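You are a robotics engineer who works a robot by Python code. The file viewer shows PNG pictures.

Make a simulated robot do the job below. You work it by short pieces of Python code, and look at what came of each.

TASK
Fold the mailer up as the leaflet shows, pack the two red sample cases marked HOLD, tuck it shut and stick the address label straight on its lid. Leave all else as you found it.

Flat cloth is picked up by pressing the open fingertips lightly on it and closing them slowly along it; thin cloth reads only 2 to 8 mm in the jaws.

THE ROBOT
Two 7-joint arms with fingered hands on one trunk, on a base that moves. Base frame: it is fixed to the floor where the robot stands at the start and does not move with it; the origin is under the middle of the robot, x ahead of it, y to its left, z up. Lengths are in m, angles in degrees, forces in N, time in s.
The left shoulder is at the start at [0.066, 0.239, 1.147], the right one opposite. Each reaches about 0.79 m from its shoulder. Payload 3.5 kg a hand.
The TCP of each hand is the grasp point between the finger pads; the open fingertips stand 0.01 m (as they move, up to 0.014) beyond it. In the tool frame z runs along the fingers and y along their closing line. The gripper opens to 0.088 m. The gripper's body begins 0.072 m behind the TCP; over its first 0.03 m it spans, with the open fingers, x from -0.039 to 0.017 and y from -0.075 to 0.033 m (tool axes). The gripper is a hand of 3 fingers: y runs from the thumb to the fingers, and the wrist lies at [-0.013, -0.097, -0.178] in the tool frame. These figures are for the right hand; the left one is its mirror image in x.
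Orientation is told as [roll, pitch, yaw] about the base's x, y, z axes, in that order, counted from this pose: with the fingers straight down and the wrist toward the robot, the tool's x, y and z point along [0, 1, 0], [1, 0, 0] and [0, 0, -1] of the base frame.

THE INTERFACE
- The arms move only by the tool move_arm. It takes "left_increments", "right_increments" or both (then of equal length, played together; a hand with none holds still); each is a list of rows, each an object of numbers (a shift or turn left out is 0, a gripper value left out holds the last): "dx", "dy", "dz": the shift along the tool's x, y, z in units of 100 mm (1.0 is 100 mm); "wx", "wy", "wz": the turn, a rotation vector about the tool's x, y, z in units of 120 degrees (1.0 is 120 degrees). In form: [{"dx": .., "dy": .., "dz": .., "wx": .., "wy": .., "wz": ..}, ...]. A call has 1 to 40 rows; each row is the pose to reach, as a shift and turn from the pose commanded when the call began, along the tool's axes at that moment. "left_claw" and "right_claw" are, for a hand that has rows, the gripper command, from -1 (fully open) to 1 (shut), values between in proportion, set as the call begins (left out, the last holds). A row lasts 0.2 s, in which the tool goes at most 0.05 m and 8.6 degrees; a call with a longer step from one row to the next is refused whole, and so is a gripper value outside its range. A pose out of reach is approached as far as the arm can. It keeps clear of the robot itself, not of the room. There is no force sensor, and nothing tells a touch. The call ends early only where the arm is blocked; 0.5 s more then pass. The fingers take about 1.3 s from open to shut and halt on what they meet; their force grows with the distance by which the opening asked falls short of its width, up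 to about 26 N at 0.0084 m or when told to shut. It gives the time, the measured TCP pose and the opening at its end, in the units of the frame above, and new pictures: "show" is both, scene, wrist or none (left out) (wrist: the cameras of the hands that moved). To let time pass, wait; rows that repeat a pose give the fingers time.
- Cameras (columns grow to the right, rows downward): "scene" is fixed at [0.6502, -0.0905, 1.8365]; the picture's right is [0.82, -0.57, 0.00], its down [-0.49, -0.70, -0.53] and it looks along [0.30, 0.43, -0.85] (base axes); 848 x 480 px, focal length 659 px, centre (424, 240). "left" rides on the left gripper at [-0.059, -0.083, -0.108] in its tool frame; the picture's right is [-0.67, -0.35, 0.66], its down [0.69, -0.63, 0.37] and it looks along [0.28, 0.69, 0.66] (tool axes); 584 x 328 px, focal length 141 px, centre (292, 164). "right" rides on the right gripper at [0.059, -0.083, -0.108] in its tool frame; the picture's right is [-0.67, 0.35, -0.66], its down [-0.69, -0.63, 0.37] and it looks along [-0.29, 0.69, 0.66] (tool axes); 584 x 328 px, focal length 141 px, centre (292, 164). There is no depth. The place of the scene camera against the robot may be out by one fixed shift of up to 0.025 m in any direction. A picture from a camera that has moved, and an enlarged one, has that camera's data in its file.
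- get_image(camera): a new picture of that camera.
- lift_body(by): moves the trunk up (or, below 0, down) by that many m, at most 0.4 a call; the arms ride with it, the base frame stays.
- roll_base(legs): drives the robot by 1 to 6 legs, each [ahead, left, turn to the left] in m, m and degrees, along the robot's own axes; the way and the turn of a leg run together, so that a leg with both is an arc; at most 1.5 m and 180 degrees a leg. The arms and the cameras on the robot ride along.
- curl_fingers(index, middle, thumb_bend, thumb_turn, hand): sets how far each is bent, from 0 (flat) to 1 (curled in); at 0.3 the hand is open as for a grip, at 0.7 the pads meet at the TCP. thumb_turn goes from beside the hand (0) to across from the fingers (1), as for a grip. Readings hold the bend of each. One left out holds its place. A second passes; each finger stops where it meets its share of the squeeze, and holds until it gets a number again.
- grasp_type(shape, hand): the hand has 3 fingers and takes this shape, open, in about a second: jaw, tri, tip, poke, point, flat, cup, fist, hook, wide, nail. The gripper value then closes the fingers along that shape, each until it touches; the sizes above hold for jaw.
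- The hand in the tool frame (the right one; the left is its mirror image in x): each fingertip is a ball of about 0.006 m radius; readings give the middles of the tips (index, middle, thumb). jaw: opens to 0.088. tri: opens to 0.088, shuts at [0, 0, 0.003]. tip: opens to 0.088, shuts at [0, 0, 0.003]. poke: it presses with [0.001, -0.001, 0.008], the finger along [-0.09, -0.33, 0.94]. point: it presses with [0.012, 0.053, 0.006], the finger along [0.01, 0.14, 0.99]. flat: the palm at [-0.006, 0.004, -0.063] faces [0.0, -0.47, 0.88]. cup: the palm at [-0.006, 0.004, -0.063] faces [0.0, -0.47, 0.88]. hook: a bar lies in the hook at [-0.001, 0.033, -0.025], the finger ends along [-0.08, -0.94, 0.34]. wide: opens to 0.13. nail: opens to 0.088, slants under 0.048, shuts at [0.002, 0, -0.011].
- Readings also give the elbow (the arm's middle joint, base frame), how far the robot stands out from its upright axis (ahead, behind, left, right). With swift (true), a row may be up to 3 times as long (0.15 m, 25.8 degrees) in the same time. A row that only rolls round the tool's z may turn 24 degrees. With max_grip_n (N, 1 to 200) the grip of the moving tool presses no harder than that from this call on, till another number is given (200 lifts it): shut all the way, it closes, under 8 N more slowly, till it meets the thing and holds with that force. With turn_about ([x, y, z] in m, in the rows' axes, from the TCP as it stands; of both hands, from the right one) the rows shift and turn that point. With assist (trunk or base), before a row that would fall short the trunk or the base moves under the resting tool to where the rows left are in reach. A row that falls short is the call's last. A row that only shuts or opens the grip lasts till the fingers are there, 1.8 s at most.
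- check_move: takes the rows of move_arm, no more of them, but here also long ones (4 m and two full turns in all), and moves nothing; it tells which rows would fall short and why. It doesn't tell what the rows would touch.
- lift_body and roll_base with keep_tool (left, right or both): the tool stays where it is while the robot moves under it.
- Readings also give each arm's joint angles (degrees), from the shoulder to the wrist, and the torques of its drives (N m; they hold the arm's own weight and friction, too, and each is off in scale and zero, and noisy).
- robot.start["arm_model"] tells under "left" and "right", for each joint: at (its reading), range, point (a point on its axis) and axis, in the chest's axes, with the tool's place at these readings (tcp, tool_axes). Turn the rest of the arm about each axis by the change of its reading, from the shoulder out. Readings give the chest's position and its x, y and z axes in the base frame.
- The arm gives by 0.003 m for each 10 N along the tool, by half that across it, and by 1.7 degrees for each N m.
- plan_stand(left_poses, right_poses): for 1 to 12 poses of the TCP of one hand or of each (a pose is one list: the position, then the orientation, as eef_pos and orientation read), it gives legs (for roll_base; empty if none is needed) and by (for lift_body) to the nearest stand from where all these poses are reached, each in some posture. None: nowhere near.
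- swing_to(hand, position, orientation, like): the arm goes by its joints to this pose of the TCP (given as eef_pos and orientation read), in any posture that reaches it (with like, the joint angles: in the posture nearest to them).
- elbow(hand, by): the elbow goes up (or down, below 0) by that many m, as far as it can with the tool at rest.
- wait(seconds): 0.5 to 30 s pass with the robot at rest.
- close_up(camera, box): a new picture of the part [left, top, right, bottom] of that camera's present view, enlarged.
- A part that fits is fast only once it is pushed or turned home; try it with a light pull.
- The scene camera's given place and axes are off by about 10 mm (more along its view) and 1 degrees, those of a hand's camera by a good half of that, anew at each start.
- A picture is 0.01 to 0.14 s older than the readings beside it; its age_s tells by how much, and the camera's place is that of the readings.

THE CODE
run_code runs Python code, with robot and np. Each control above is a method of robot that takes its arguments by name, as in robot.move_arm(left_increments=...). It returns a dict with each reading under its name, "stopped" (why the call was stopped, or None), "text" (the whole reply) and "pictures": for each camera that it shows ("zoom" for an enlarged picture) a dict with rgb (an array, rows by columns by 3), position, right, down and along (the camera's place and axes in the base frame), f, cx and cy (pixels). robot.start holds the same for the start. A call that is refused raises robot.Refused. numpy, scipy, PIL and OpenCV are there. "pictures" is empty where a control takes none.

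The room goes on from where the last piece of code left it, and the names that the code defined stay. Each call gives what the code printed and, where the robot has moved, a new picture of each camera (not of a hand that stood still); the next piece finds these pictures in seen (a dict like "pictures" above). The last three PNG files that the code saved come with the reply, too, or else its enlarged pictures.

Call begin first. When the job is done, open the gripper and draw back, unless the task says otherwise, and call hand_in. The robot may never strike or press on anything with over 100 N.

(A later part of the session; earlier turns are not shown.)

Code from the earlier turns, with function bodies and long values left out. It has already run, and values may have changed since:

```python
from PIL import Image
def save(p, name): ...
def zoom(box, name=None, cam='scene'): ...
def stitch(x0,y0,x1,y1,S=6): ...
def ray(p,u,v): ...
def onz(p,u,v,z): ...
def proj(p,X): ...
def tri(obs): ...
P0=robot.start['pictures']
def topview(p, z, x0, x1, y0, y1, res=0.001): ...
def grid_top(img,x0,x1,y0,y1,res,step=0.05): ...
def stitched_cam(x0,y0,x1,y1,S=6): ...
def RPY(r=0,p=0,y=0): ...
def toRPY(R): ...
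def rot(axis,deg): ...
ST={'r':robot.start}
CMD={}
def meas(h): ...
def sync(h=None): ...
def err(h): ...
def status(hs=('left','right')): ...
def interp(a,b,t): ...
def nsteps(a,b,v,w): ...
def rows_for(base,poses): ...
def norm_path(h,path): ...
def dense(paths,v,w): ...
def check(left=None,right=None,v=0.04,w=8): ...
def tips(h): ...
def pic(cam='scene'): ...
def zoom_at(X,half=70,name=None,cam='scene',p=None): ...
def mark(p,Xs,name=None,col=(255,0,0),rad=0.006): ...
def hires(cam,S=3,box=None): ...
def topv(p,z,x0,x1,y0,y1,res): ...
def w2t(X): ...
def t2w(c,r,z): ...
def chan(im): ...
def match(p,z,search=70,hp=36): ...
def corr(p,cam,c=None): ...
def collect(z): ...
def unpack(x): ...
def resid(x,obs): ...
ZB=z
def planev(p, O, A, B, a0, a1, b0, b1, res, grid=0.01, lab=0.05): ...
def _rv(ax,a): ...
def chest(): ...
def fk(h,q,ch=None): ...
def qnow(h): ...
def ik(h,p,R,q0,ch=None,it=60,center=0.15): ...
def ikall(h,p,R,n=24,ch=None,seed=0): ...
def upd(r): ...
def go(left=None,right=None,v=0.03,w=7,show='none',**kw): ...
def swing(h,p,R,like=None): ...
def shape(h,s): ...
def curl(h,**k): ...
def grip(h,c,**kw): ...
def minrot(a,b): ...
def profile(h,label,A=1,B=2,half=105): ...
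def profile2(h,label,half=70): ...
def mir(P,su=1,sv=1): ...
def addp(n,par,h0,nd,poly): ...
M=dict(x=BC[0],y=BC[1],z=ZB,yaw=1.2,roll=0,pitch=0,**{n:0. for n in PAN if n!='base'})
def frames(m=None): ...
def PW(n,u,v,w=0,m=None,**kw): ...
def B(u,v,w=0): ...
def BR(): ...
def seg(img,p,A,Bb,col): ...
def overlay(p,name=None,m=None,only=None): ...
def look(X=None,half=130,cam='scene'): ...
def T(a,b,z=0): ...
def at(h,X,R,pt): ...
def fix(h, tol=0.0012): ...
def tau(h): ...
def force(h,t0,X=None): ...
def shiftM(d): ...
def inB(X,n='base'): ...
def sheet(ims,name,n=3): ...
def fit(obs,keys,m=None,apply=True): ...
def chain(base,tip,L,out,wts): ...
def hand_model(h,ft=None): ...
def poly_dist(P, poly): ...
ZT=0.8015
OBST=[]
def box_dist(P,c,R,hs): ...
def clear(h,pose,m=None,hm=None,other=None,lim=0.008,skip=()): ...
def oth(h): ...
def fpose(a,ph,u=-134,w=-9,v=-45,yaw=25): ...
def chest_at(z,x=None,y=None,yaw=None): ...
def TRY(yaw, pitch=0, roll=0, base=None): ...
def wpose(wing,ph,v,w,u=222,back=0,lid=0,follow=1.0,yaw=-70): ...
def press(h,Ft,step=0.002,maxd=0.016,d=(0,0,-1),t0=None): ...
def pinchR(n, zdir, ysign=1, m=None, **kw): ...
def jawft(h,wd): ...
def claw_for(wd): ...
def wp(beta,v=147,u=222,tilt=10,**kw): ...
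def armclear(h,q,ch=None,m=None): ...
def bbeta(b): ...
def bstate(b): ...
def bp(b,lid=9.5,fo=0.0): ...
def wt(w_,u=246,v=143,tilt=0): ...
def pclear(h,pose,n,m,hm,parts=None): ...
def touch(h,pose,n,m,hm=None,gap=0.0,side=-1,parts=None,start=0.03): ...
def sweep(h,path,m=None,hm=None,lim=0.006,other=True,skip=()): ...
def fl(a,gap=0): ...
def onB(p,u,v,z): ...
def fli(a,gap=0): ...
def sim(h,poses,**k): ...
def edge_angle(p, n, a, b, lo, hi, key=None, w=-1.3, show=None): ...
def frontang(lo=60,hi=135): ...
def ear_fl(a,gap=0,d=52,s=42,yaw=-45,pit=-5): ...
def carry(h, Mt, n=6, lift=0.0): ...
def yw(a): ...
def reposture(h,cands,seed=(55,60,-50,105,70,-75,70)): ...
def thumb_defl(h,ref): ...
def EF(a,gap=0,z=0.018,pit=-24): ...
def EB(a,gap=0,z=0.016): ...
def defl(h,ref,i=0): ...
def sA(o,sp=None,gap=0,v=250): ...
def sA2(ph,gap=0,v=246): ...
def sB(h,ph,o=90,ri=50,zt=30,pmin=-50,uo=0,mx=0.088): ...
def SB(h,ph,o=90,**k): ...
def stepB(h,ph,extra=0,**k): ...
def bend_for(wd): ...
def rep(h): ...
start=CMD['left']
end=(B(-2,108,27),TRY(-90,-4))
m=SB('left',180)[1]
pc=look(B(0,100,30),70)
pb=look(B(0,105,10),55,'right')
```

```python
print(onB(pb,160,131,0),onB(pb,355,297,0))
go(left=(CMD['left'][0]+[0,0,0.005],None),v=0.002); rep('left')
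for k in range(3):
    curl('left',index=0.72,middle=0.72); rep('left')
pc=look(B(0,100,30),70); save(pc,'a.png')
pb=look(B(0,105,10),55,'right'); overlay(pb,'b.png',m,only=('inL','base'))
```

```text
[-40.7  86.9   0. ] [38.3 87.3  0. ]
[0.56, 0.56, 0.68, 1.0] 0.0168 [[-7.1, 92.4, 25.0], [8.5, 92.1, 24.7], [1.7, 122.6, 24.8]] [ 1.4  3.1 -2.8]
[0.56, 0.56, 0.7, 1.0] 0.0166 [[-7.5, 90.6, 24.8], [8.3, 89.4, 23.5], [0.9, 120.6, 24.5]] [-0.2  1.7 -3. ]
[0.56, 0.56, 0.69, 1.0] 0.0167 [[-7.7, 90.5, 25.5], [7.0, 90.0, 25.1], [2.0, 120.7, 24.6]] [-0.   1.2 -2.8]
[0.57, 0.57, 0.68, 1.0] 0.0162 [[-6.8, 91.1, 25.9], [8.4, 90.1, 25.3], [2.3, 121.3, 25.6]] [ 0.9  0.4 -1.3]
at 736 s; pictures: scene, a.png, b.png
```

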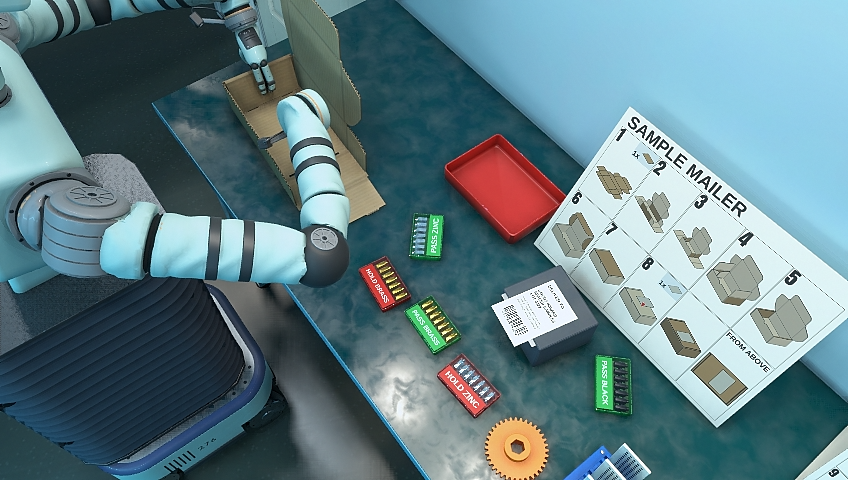

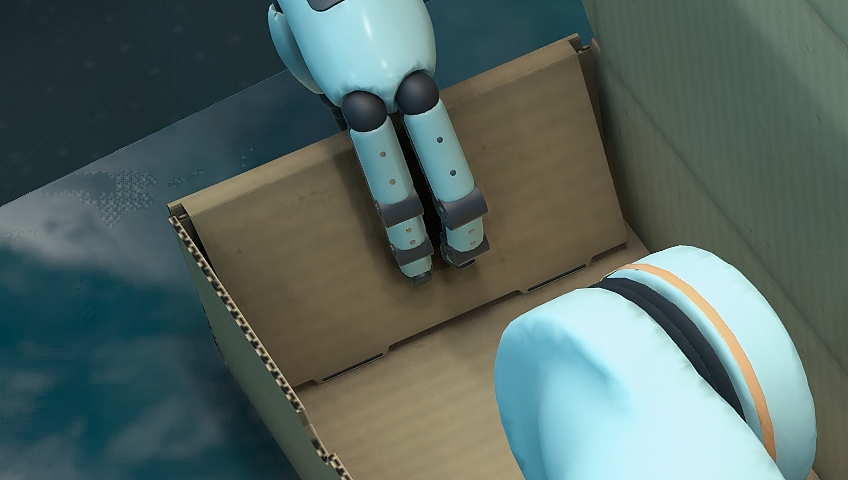

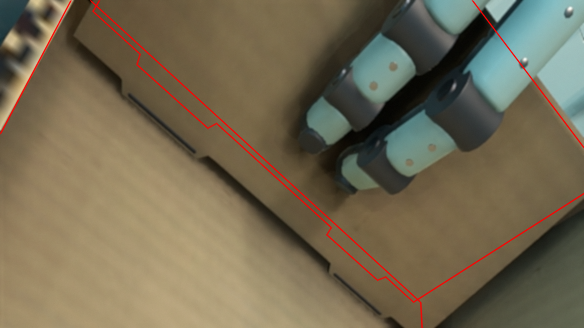

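```python
go(left=(CMD['left'][0]+BR()@[0,-0.002,0],None),left_claw=1.0,max_grip_n=200,v=0.002); rep('left')
upd(robot.wait(seconds=2)); rep('left')
pc=look(B(0,100,30),70); save(pc,'a.png')
pb=look(B(0,105,10),55,'right'); overlay(pb,'b.png',m,only=('inL','base')); print(ST['r']['left_fingertips'])
```

```text
[0.7, 0.69, 0.71, 1.0] 0.0029 [[-6.4, 103.4, 26.4], [7.7, 103.3, 27.7], [1.8, 117.5, 25.7]] [ 1.4  5.1 -2.4]
[0.67, 0.67, 0.7, 1.0] 0.0007 [[-5.9, 103.7, 26.6], [9.2, 102.2, 27.3], [1.8, 117.6, 25.9]] [ 1.4  5.2 -2.2]
[[-0.0051, 0.0073, 0.0037], [0.01, 0.0089, 0.0031], [0.0027, -0.0066, 0.0034]]
at 743 s; pictures: scene, left, a.png, b.png
```

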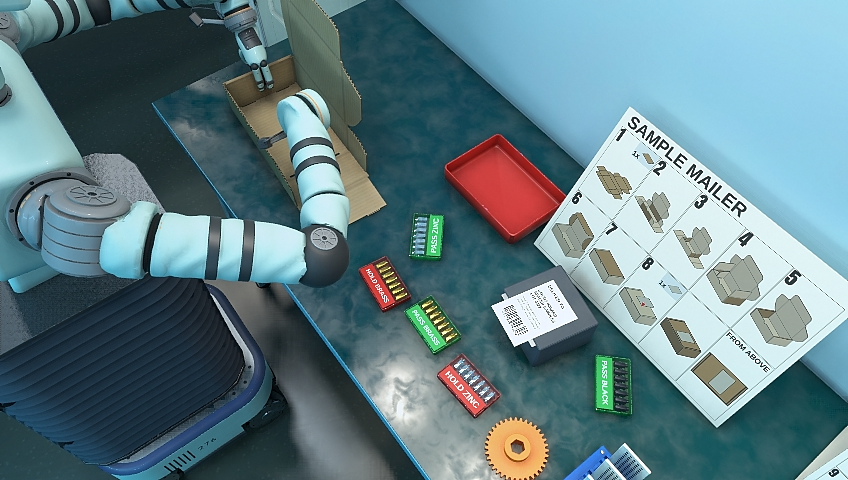

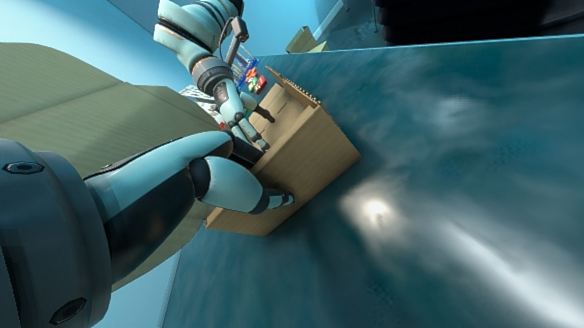

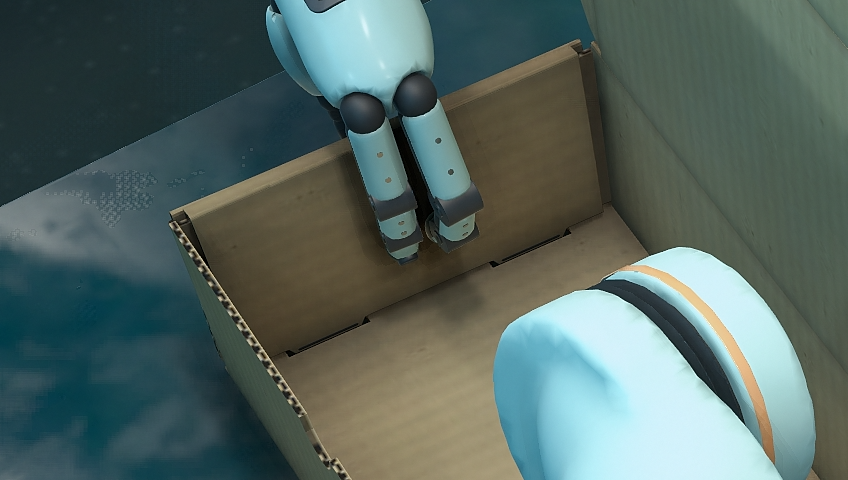

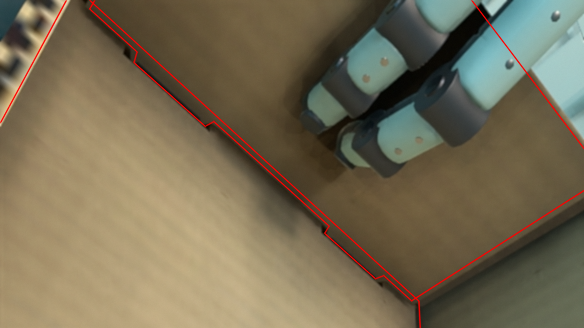

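```python
go(left=(CMD['left'][0]+BR()@[0,0.004,0],None),left_claw=claw_for(0.04),v=0.002); upd(robot.wait(seconds=1)); rep('left')
M.update(outL=90,spL=90,inL=90)
go(left=[(B(-2,112,110),TRY(-90,-4)),(B(-20,130,140),TRY(-70))],v=0.015)
pc=look(B(0,90,40),80); save(pc,'a.png'); overlay(pc,'c.png',only=('inL','outL','base','front','back'))
pb=look(B(0,105,30),90,'right'); save(pb,'b.png')
```

```text
[0.52, 0.52, 0.52, 1.0] 0.0399 [[-6.6, 86.4, 30.5], [7.5, 86.9, 30.3], [-1.6, 138.5, 25.2]] [ 0.4  2.7 -0.8]
at 753 s; pictures: scene, left, a.png, c.png, b.png
```

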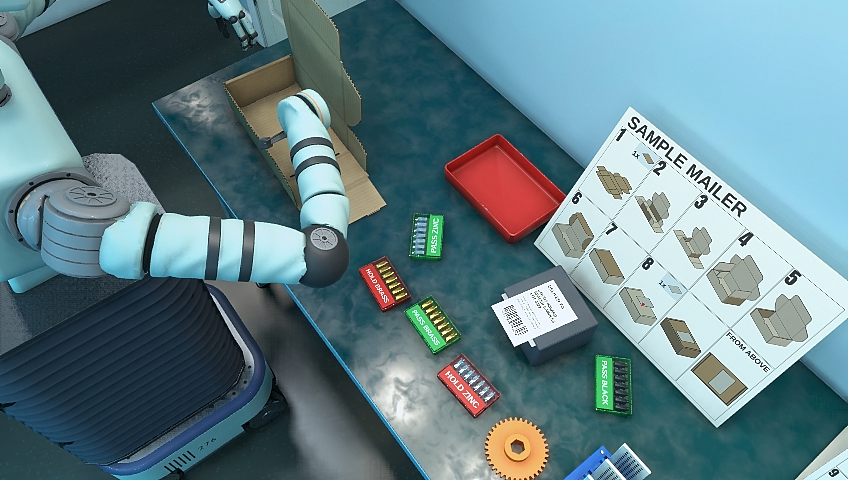

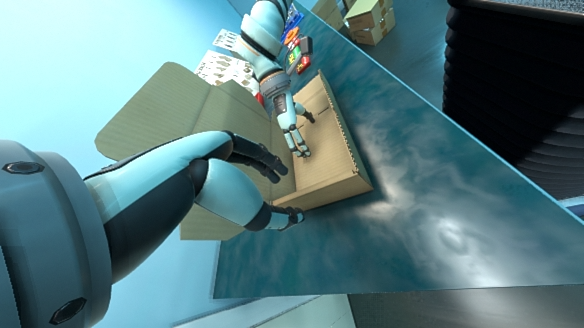

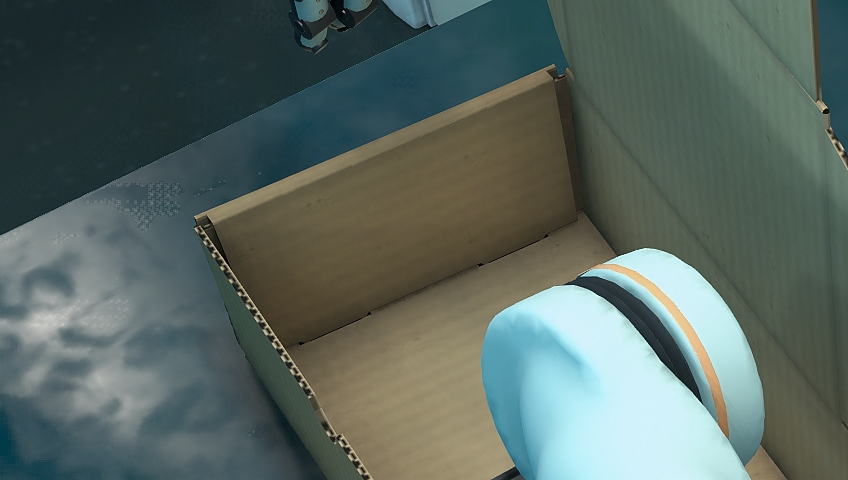

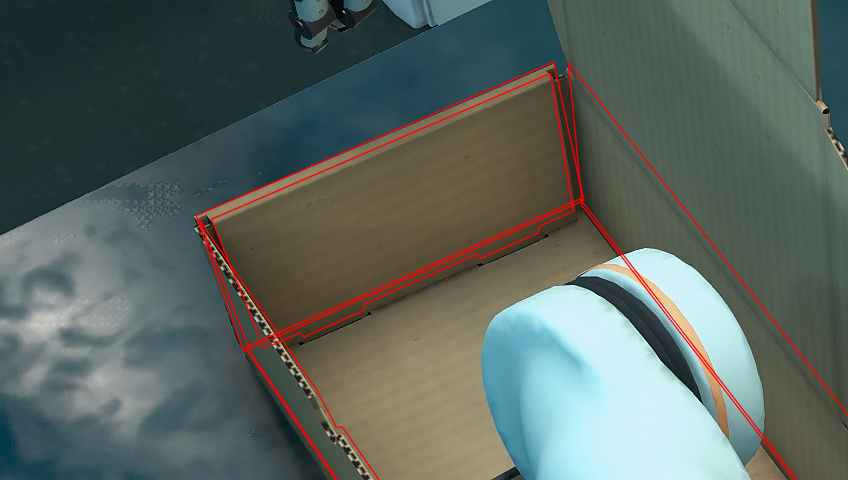

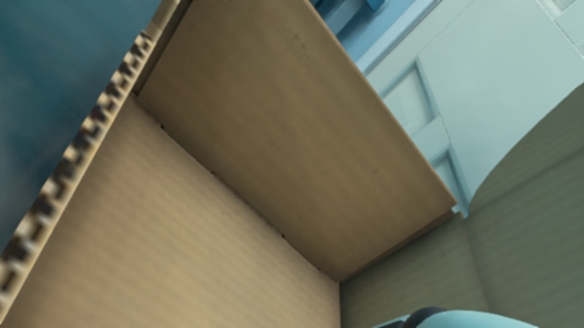

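```python
go(right=[(CMD['right'][0]+[0,0,0.02],None)],v=0.005)
rp=[(B(0,-60,110),TRY(60)),([0.92,0.55,0.95],RPY(0,0,0)),([0.95,0.33,0.92],RPY(0,0,0))]
print(sweep('right',rp)); sim('right',rp)
go(right=rp[:2],v=0.025); status(['right'])
go(right=([0.95,0.40,0.93],RPY(0,0,-15)),v=0.025); status(['right'])
pr1=corr(hires('right',3),'right'); save(pr1,'a.png')
ps1=look([0.97,0.36,0.81],75); save(ps1,'b.png')
```

```text
{}
right worst margin 5 at pose 1 [ 80.  89. -60. 139.  88. -89. 103.] end [ 61. 113. -64. 114.  95. -41.  42.]
right pos [0.9188 0.547  0.949 ] ori [0.0, -0.2, 0.4] w 0.0839 err mm [-1.2 -3.  -1. ] deg [ 0.  -0.2  0.4] 
   q [78.5, 90.4, -59.2, 140.4, 87.9, -87.5, 102.4] elbow [0.6922, 0.2772, 1.1471]
right pos [0.9497 0.3987 0.9311] ori [0.0, -0.2, -14.8] w 0.0839 err mm [-0.3 -1.3  1.1] deg [-0.1 -0.2  0.2] 
   q [66.6, 106.8, -60.3, 126.9, 82.2, -66.9, 87.7] elbow [0.6175, 0.2568, 1.1775]
at 761 s; pictures: scene, right, a.png, b.png
```

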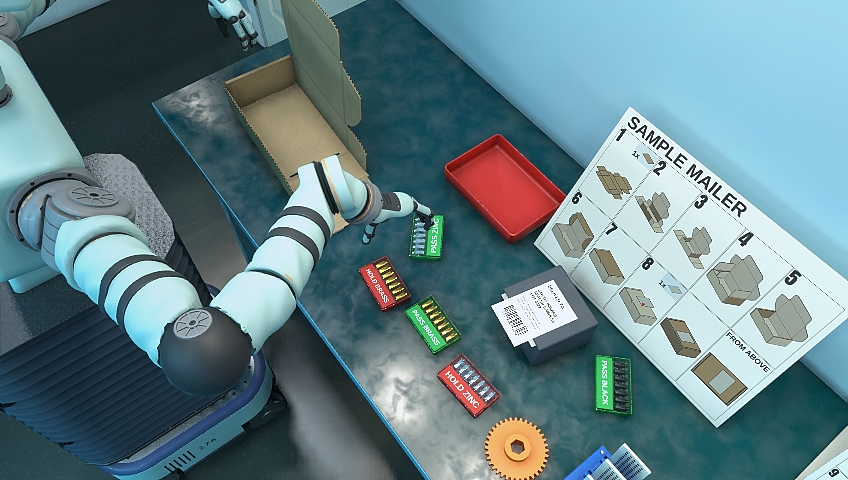

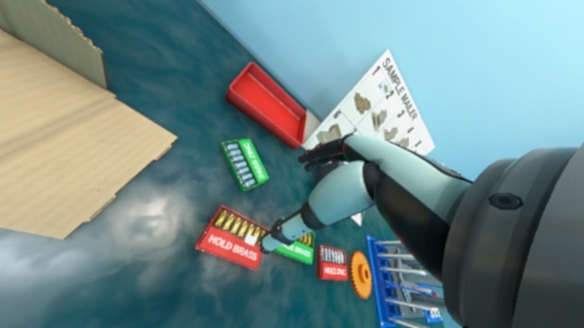

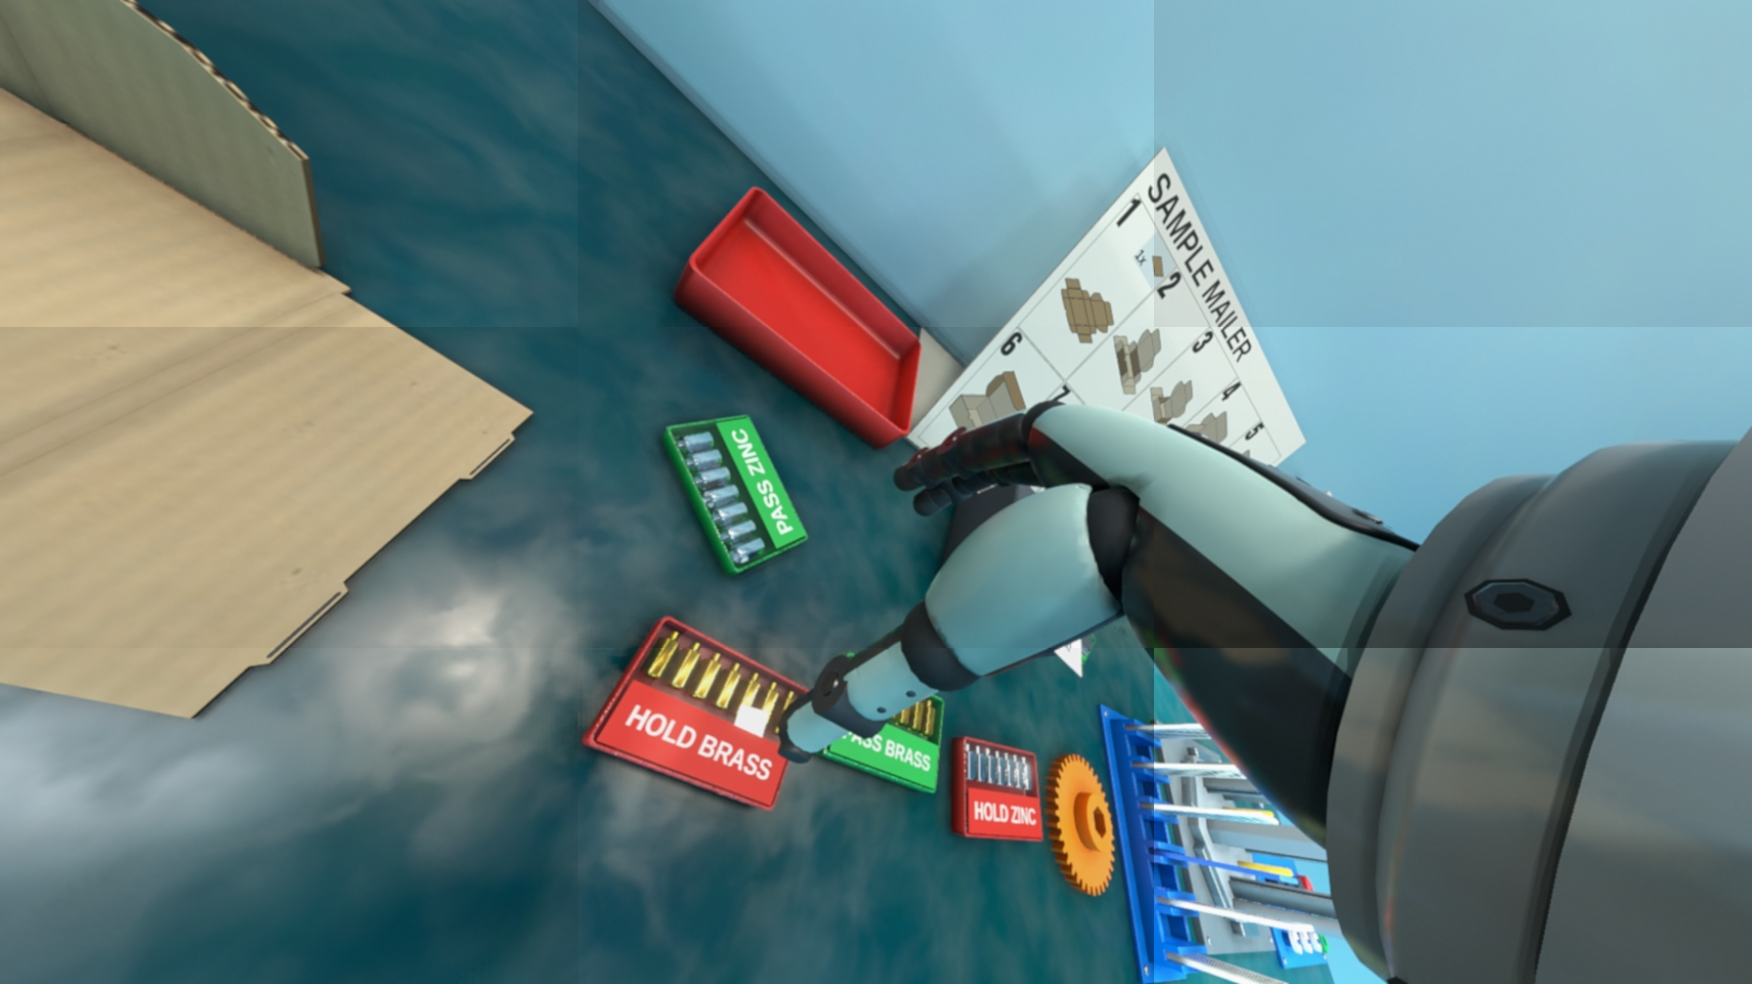

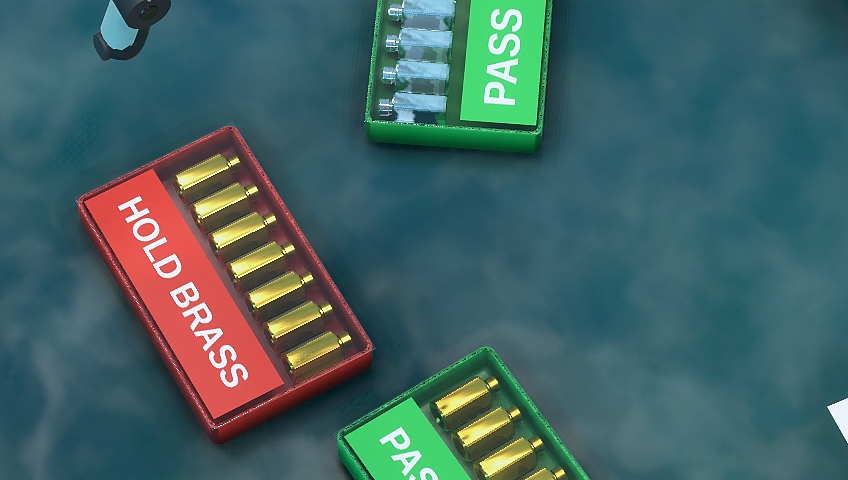

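```python
print(tri([(pr1,667,617),(ps1,232,125)]),tri([(pr1,584,741),(ps1,77,198)]),tri([(pr1,776,808),(ps1,214,429)]),tri([(pr1,808,539),(ps1,542,134)]))
S0=corr(P0['scene'],'scene')
def planeimg(p,z,x0,x1,y0,y1,res): return planev(p,[0,0,z],[1,0,0],[0,1,0],x0,x1,y0,y1,res,grid=0.01,lab=0.05)
go(right=([0.90,0.60,0.98],RPY(0,0,20)),v=0.025)
SH=corr(hires('scene',4,(330,120,680,480)),'scene')
Image.fromarray(planeimg(SH,0.819,0.84,1.20,-0.05,0.52,0.0004)).save('a.png')
```

```text
(array([0.9427, 0.4274, 0.8153]), [0.001049009123697161, 0.0010490091236972532]) (array([0.8885, 0.435 , 0.8145]), [0.001451441937103559, 0.001451441937103654]) (array([0.8786, 0.3424, 0.8171]), [0.00045607620460122044, 0.00045607620460067964]) (array([1.0202, 0.3673, 0.8142]), [0.001219999291453548, 0.0012199992914536082])
at 763 s; pictures: scene, right, a.png
```

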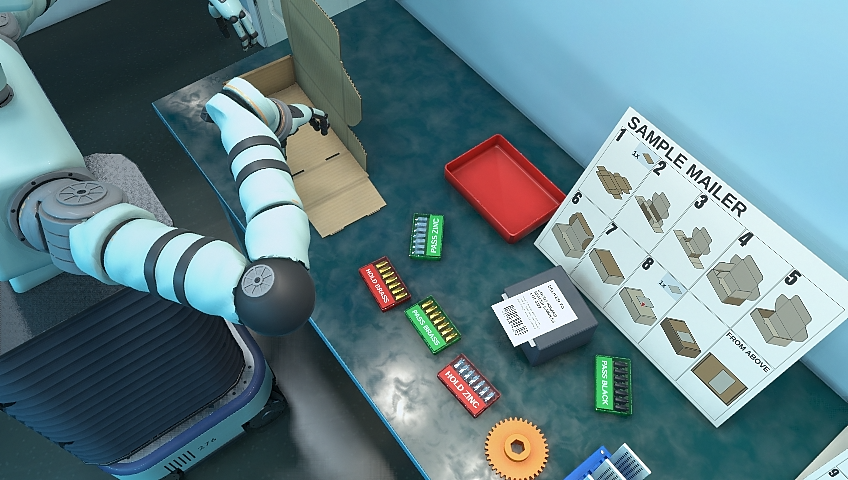

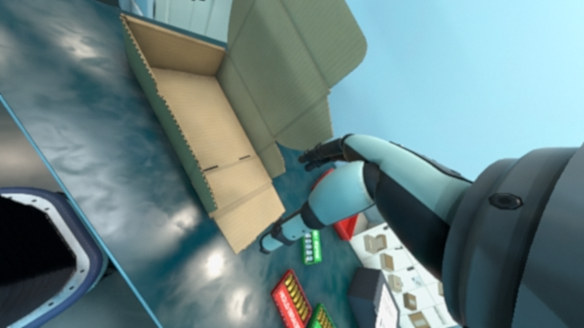

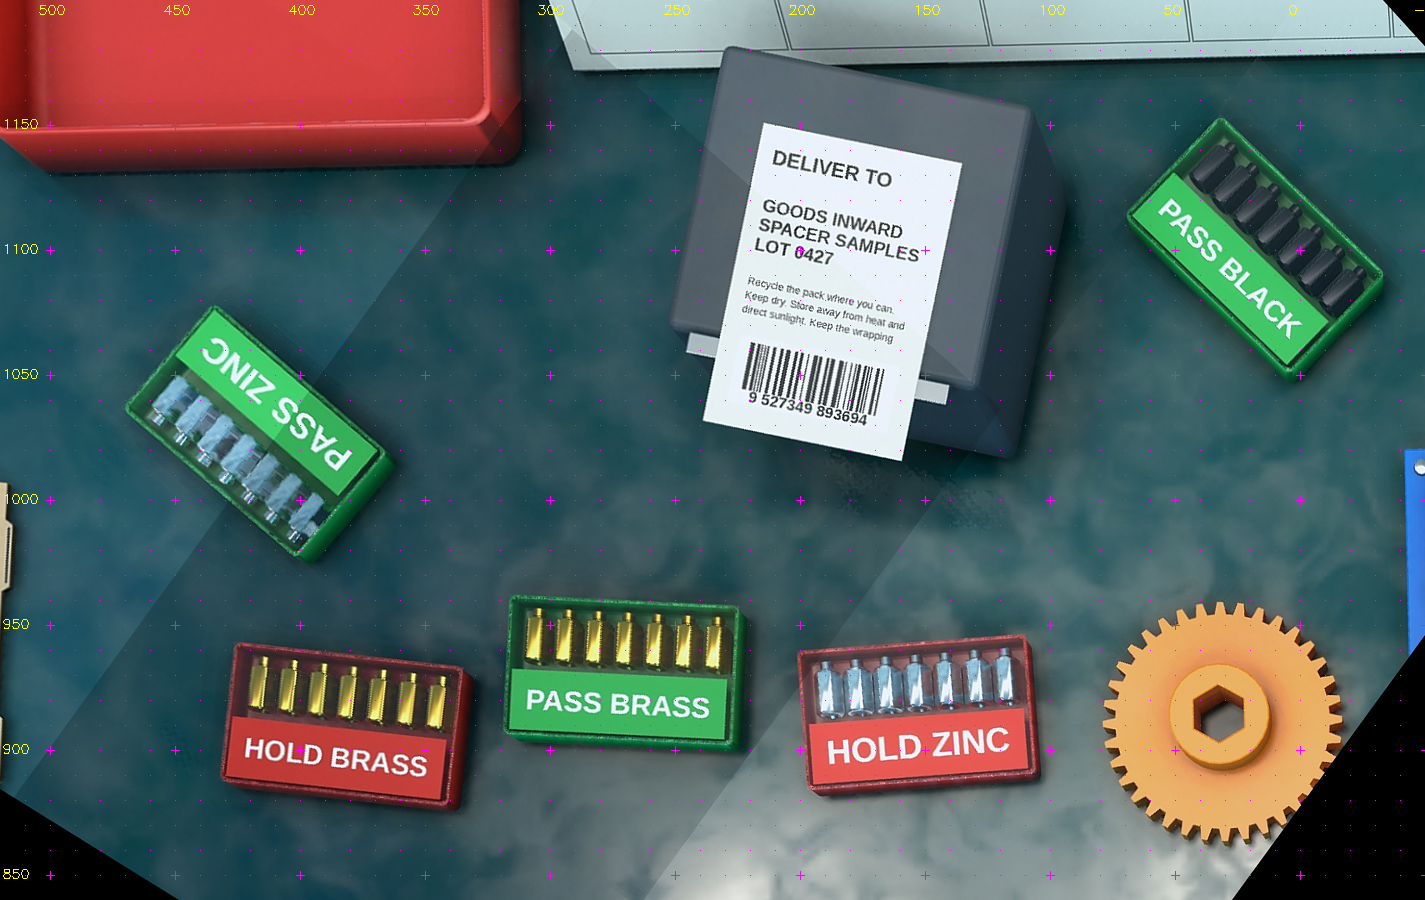

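```python
def addbox(n,x,y,yaw,sx,sy,h): 
    global OBST
    OBST=[o for o in OBST if o[0]!=n]+[(n,np.array([x,y,ZT+h/2]),rot([0,0,1],yaw),np.array([sx/2,sy/2,h/2]))]
addbox('holdB',0.911,0.385,-5.9,0.056,0.093,0.016); addbox('passB',0.932,0.272,-2.5,0.056,0.093,0.016); addbox('holdZ',0.916,0.154,3.5,0.056,0.093,0.016)
addbox('passZ',1.028,0.419,-41,0.056,0.093,0.016); addbox('tray',1.21,0.425,1.2,0.16,0.22,0.045); addbox('disp',1.085,0.165,-11,0.125,0.13,0.085)
addbox('leaflet',1.26,0.09,1.2,0.18,0.42,0.27); addbox('gear',0.912,0.032,0,0.1,0.1,0.02); addbox('rack',0.97,-0.15,0,0.12,0.22,0.16)
ps=look(B(0,-40,30),130); overlay(ps,'a.png')
go(right=([0.93,0.50,0.95],RPY(0,0,50)),v=0.025)
shape('right','point'); TPR=np.array(ST['r']['right_fingertips'][0]); shape('left','jaw')
HL4=(B(10,50,14),TRY(-70)); lp=[(B(5,50,120),TRY(-70)),HL4]
print(sweep('left',lp)); sim('left',lp)
ps=look(B(0,-40,30),130); save(ps,'b.png')
```

```text
{'thumbTip>inL': (5.9, 1), 'indexTip>base': (5.9, 1), 'middleTip>base': (3.9, 1), 'thumbTip>base': (5.4, 1)}
left worst margin 32 at pose 0 [ 64.  58. -35. 112. 115. -88.  13.] end [ 57.  43. -43. 102.  95. -79.   5.]
at 767 s; pictures: scene, right, left, a.png, b.png
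```

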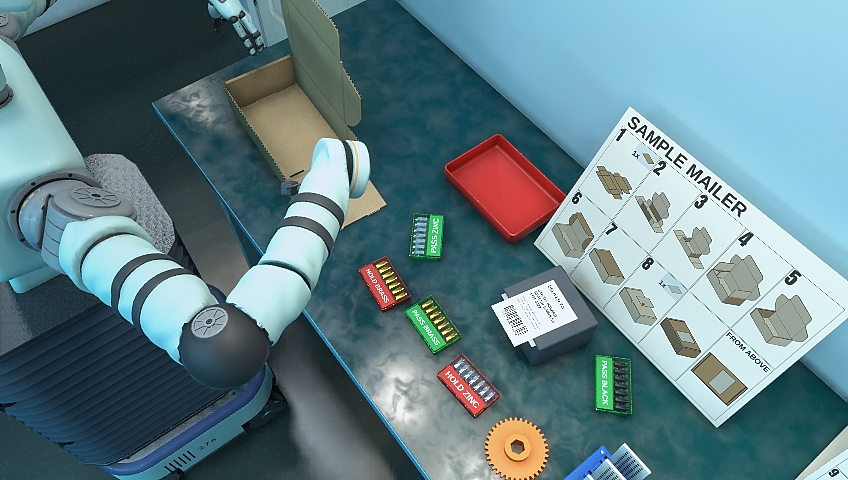

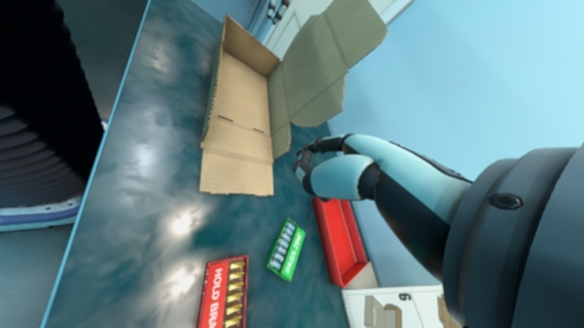

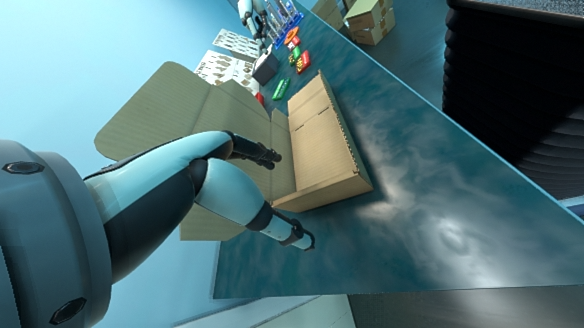

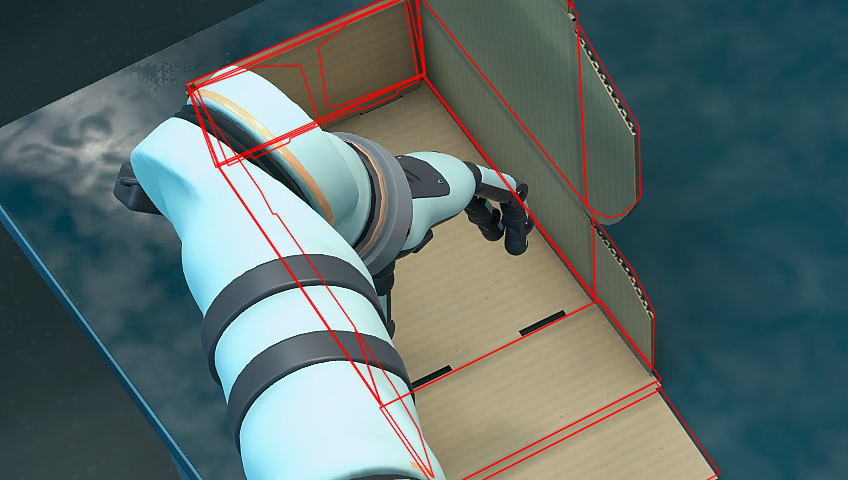

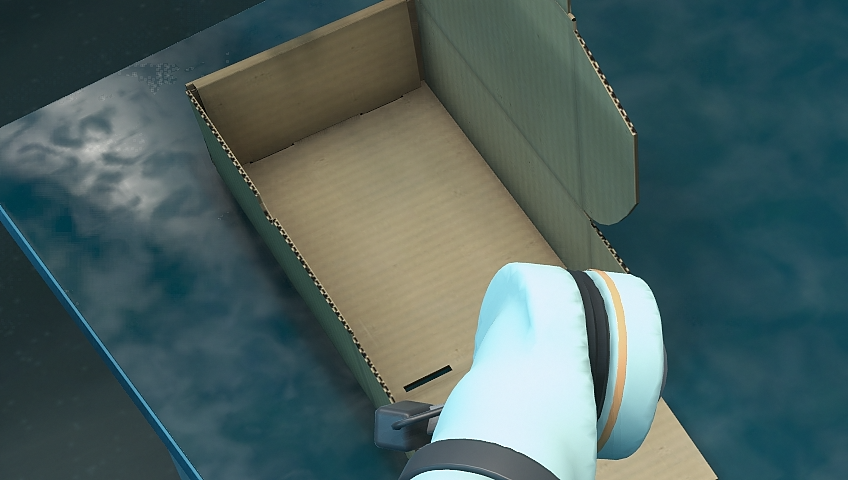

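```python
M.update(y=0.797,front=87,back=85,lid=1.5)
HL4=(B(10,44,14),TRY(-70)); go(left=[(B(5,44,120),TRY(-70)),(B(10,44,40),TRY(-70))],v=0.02); fix('left'); go(left=HL4,v=0.01); press('left',11,maxd=0.02)
def EBR(a,gap=0,z=0.017):
    m=dict(M,beR=a); X=PW('beR',74.3+13,-112.7-57,-9,m=m); X[2]=ZB+z
    return touch('right',at('right',X,TRY(float(np.interp(a,[0,40,128],[93,85,85])),-12),TPR),'beR',m,gap=gap,parts=('indexTip',))
def EFR(a,gap=0,z=0.016):
    m=dict(M,feR=a); X=PW('feR',-74.3-13,-112.7-57,-9,m=m); X[2]=ZB+z
    return touch('right',at('right',X,TRY(float(np.interp(a,[0,60,128],[60,70,85])),-12),TPR),'feR',m,gap=gap,parts=('indexTip',))
for a in (0,30,90,128): print(a,clear('right',EBR(a),dict(M,beR=a),other=oth('left'),lim=0.007),clear('right',EFR(a),dict(M,beR=90,feR=a),other=oth('left'),lim=0.007))
q_=EBR(0,0.01); rp=[(q_[0]+BR()@[-0.03,-0.04,0.04],q_[1]),(q_[0]+BR()@[0,-0.028,0.008],q_[1]),q_]
print(sweep('right',rp)); sim('right',rp+[EBR(a) for a in range(10,131,10)]); print(check(right=rp+[EBR(a) for a in range(10,131,10)])[:300])
```

```text
left pressed 14.0 F [ 1.3 -0.2 13.2] err [-0.2  0.5  5.5] tips [[22.7, -3.1, 4.2], [35.8, 0.7, 4.4], [-7.4, 92.0, 3.3]]
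0 {'index>beR': -2.5, 'indexTip>beR': 0.0} {'index>feR': -0.6, 'indexTip>feR': 0.0}
30 {'index>beR': -0.3, 'indexTip>beR': -0.0} {'index>feR': -0.0, 'indexTip>feR': 0.0}
90 {'index>beR': 0.5, 'indexTip>beR': -0.0} {'index>feR': 0.5, 'indexTip>feR': 0.0}
128 {'index>beR': 0.5, 'indexTip>beR': 0.0} {'index>feR': 0.5, 'indexTip>feR': 0.0}
{}
right worst margin 16 at pose 0 [ 60.  62. -44.  74. 148. -88. -51.] end [ 47.  45. -30.  95. 112. -78. -25.]
every row is in reach
right fingertips at the last pose, as now bent (base frame): [[0.98, 0.712, 0.822], [0.99, 0.644, 0.858], [0.972, 0.683, 0.839]]
at 776 s; pictures: scene, left
```

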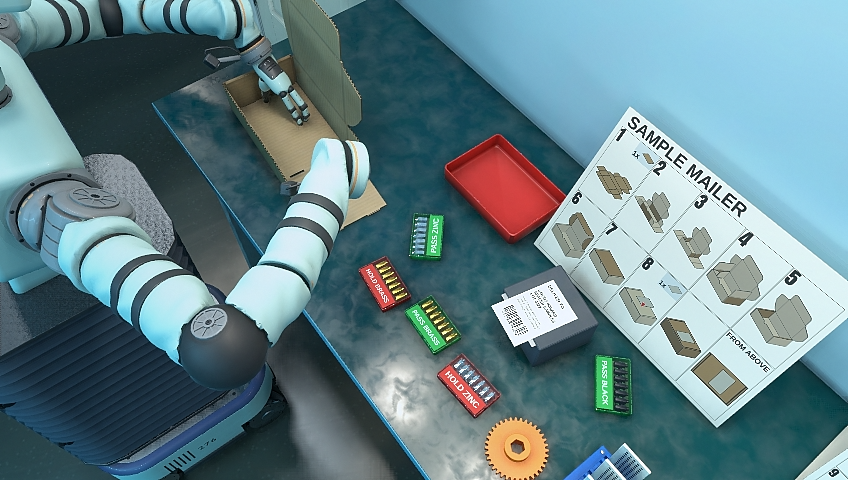

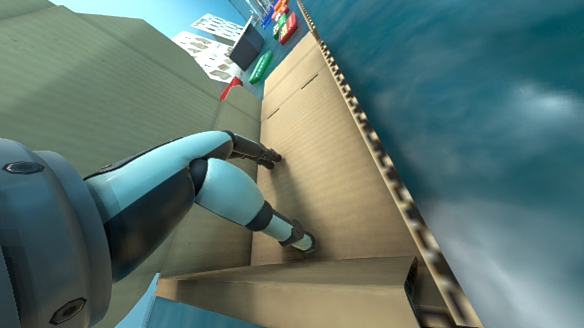

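```python
go(right=rp[:1],v=0.025); fix('right'); go(right=rp[1:],v=0.012); status(['right'])
ref=np.array(ST['r']['right_fingertips'][0]); last=0
for a in (6,16,28,42,60,80,100,115,127):
    go(right=[EBR((a+last)/2),EBR(a)],v=0.006,w=4); d=defl('right',ref); print(a,d,inB(tips('right')[0])); last=a
    if np.linalg.norm(d)>6: break
pa=look(B(30,-100,30),70,'left'); overlay(pa,'a.png',dict(M,beR=a),only=('back','beR','base'))
if a==127:
    go(right=[EBR(110),EBR(95),EBR(80,0.008,z=0.02)],v=0.008,w=4); M['beR']=90
    pb=look(B(30,-100,30),70,'left'); overlay(pb,'b.png',only=('back','beR','base'))
```

```text
right pos [1.0571 0.5702 0.8086] ori [-0.1, -11.9, 90.1] w 0.0809 err mm [ 1.3 -0.8 -2.5] deg [-0.1 -0.1 -0.3] 
   q [63.5, 52.1, -46.9, 62.8, 143.8, -86.1, -55.5] elbow [0.7908, 0.3668, 0.9973]
6 [0. 0. 0.] [  79.9 -174.7   13.5]
16 [ 0.5  0.9 -0.5] [  67.9 -173.4   14.5]
28 [0.1 0.6 0.3] [  57.4 -170.5   13.4]
42 [ 1.9  1.3 -0.6] [  42.2 -161.4   15.1]
60 [ 0.4  0.8 -0.3] [  30.9 -150.6   16.4]
80 [ 0.4  0.8 -0.3] [  20.9 -131.1   14.7]
100 [ 0.8  0.8 -0.1] [  18.5 -110.6   15.8]
115 [1.1 1.6 0. ] [ 20.9 -96.2  15.2]
127 [1.1 1.6 0. ] [ 25.1 -84.7  15.5]
at 800 s; pictures: scene, right, left, a.png, b.png
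```

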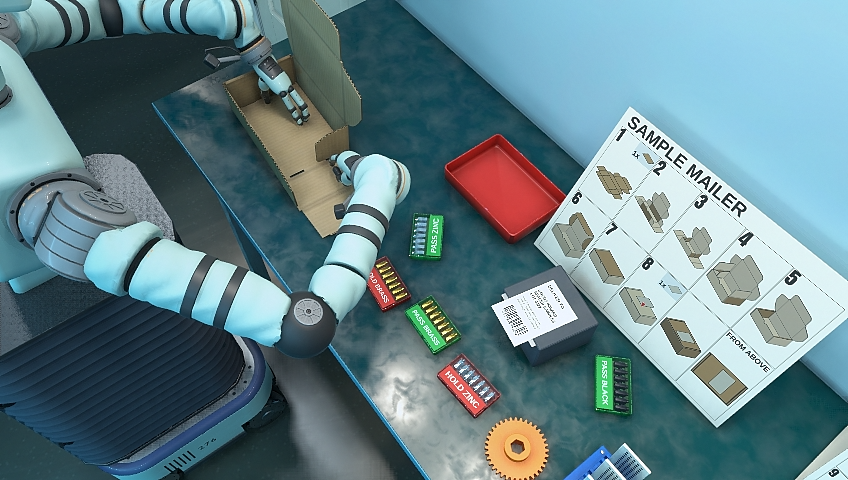

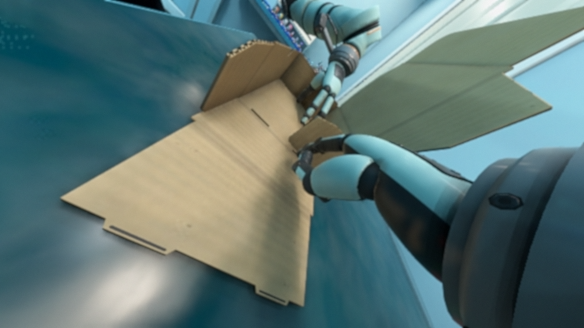

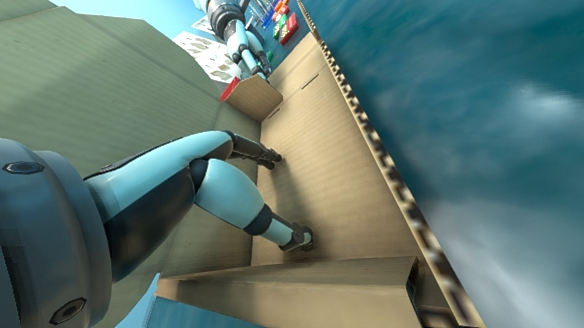

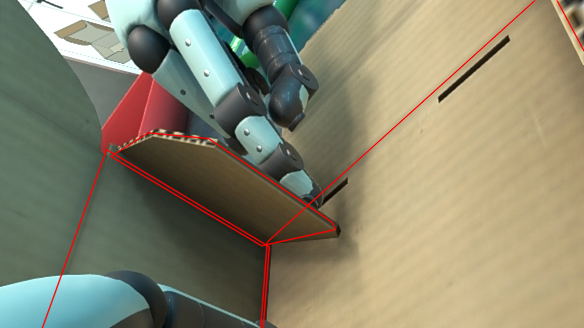

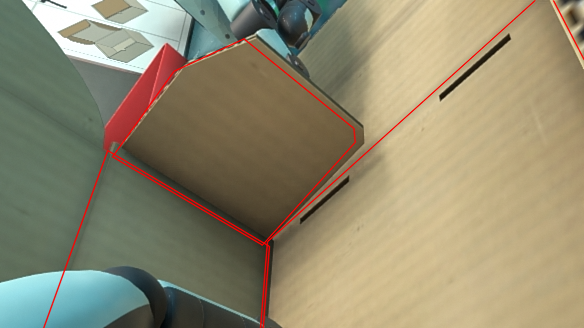

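```python
q_=EFR(0,0.01); c_=CMD['right']
rp=[(c_[0]+BR()@[0,-0.085,0.015],None),(q_[0]+BR()@[0,-0.045,0.015],q_[1]),q_]
print(sweep('right',rp)); mg,Q=sim('right',rp+[EFR(a) for a in range(10,131,10)]); print(check(right=rp+[EFR(a) for a in range(10,131,10)])[:200]); print([armclear('right',q)[:2] for q in Q[::4]])
if mg>3:
    go(right=rp[:2],v=0.02); fix('right'); go(right=rp[2:],v=0.012); status(['right'])
    ref=np.array(ST['r']['right_fingertips'][0]); last=0
    for a in (6,14,22,32,45,60,80,100,115,127):
        go(right=[EFR((a+last)/2),EFR(a)],v=0.006,w=4); d=defl('right',ref); print(a,d,inB(tips('right')[0])); last=a
        if np.linalg.norm(d)>5: break
    pa=look(B(-30,-100,30),80); overlay(pa,'a.png',dict(M,feR=a),only=('front','feR','base'))
    if a==127:
        go(right=[EFR(110),EFR(95),EFR(80,0.008,z=0.02)],v=0.008,w=4); M['feR']=90
        pb=look(B(-10,-100,30),80,'left'); overlay(pb,'b.png',only=('front','feR','beR','base'))
        pc=look(B(-10,-100,30),80); overlay(pc,'c.png',only=('front','feR','beR','base'))
```

```text
{}
right worst margin 7 at pose 2 [ 16.  82. -29. 137.  75. -34.   8.] end [ 47.  58. -42. 109. 111. -60. -25.]
every row is in reach
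right fingertips at the last pose, as now bent (base frame): [[0.93, 0.714, 0.819], [0.94, 0.645, 0.855], [0.922, 0.685, 0.836]]
[('passZ', 112), ('table', 108), ('holdB', 98), ('holdB', 104)]
right pos [0.8381 0.5824 0.8099] ori [0.0, -12.2, 57.6] w 0.0802 err mm [-0.9  0.4 -0.6] deg [ 0.2 -0.1  0.3] 
   q [24.1, 88.7, -40.9, 137.5, 68.2, -26.0, 12.2] elbow [0.619, 0.2441, 1.0656]
6 [0. 0. 0.] [ -76.8 -171.3   13.6]
14 [ 1.8  0.4 -0.4] [ -70.8 -169.9   14. ]
22 [ 0.7  0.3 -0.2] [ -59.8 -168.5   14.4]
32 [ 0.2 -1.2 -0.2] [ -53.3 -167.4   14.4]
45 [ 0.2  0.4 -0.1] [ -41.6 -157.2   15.3]
60 [-0.9  0.3 -0.3] [ -28.9 -148.8   15.6]
80 [-0.7  0.8 -0.1] [ -20.4 -131.4   16.1]
100 [-0.7  0.8 -0.1] [ -17.3 -110.3   14.1]
115 [0.7 0.1 0.1] [-23.  -96.   14.5]
127 [ 1.  -0.4  0.7] [-25.  -86.1  13.8]
at 826 s; pictures: scene, right, a.png, b.png, c.png
```

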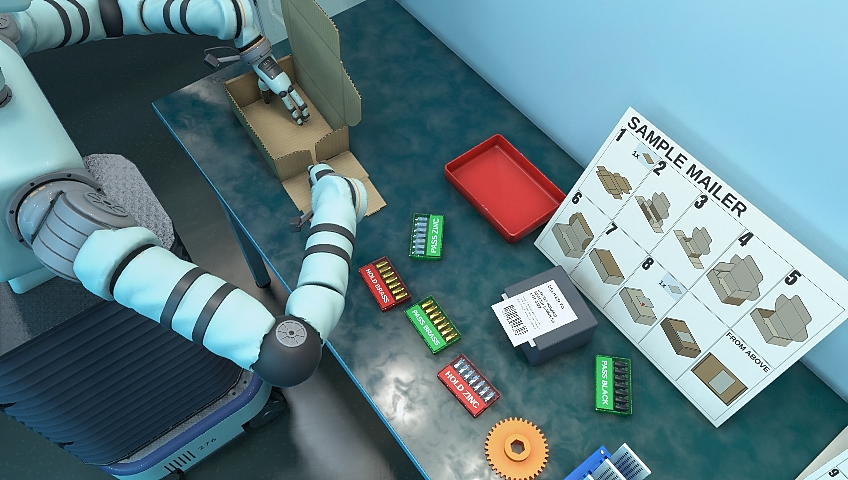

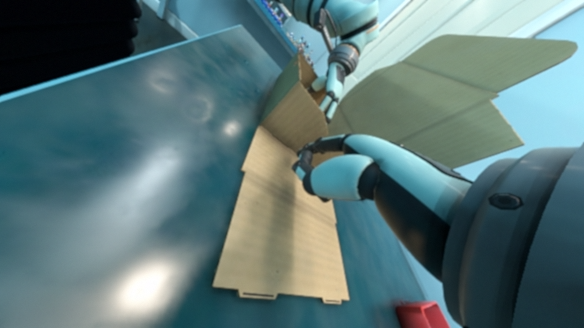

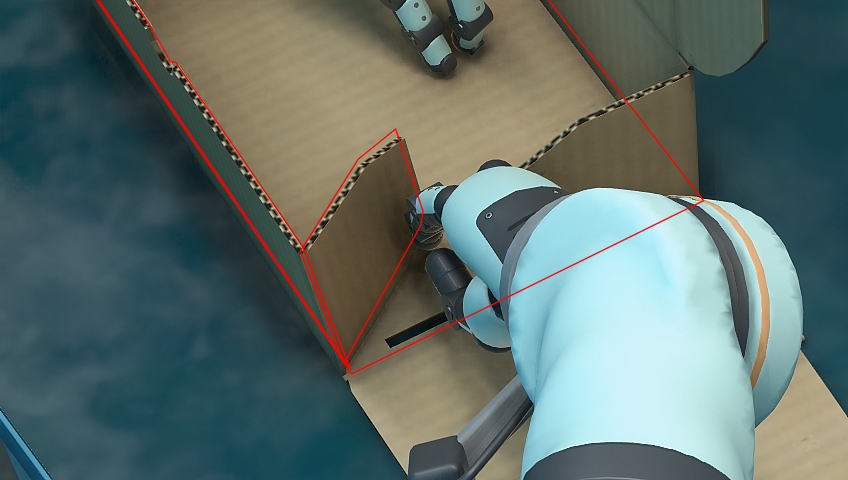

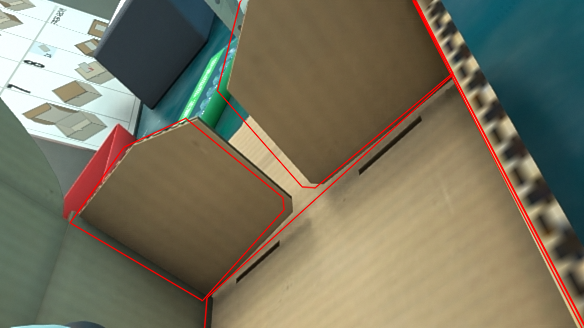

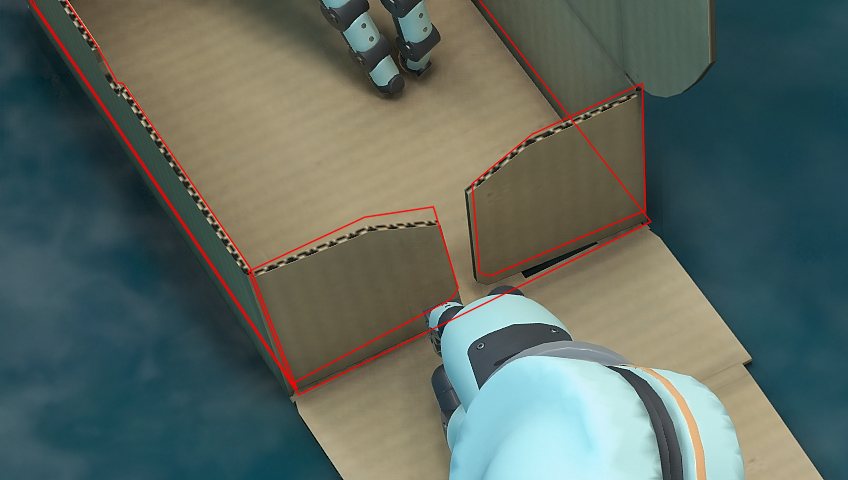

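```python
go(right=[EFR(a) for a in (90,105,120,132)],v=0.008,w=4); go(right=[EFR(110),EFR(95),EFR(80,0.008,z=0.02)],v=0.008,w=4)
go(right=[(CMD['right'][0]+BR()@[0,-0.05,0.04],None),(B(0,-275,70),TRY(75))],v=0.02)
shape('right','nail'); grip('right',0.5,max_grip_n=200); curl('right',index=0.0); upd(robot.wait(seconds=1.5))
print(ST['r']['right_fingertips']); THR=np.array(ST['r']['right_fingertips'][2])
def sc_(a,ph,v,w,o=0): 
    m=dict(M,outR=o,spR=a*0.55,inR=a*0.45); return at('right',PW('inR',0,-v,w,m=m),TRY(78,-ph),THR),m
for args in ((0,0,280,-1.5),(11,28,263,-2.5),(16,35,263,-3.5),(34,30,263,-4),(50,25,262,-5)): print(args,clear('right',*sc_(*args),lim=0.02,skip=('inR',)))
go(right=[sc_(0,0,283,25)[0]],v=0.015); fix('right'); go(right=sc_(0,0,283,7)[0],v=0.005)
t0R=press('right',1.3,step=0.001,maxd=0.011)
overlay(look(B(0,-268,0),70,'right'),'a.png')
```

```text
[[0.0091, 0.0805, -0.0217], [-0.0083, -0.0028, -0.0393], [0.0015, -0.0178, -0.0124]]
(0, 0, 280, -1.5) {'index>outR': 6.7, 'indexTip>outR': 1.8, 'index>spR': 7.8, 'indexTip>spR': 4.3, 'index>table': 10.9, 'indexTip>table': 6.0, 'middle>table': 8.7, 'thumb>table': -1.5, 'thumbTip>table': -3.3}
(11, 28, 263, -2.5) {'thumb>table': 6.5, 'thumbTip>table': 9.2}
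(16, 35, 263, -3.5) {'thumb>table': 9.3, 'thumbTip>table': 14.3}
(34, 30, 263, -4) {}
(50, 25, 262, -5) {}
right pressed 3.0 F [-0.3 -1.3  1.6] err [-0.9  0.1 -0.4] tips [[11.9, -185.2, 12.7], [11.6, -270.2, 30.5], [-1.0, -283.0, 3.6]]
at 846 s; pictures: scene, right, left, a.png
```

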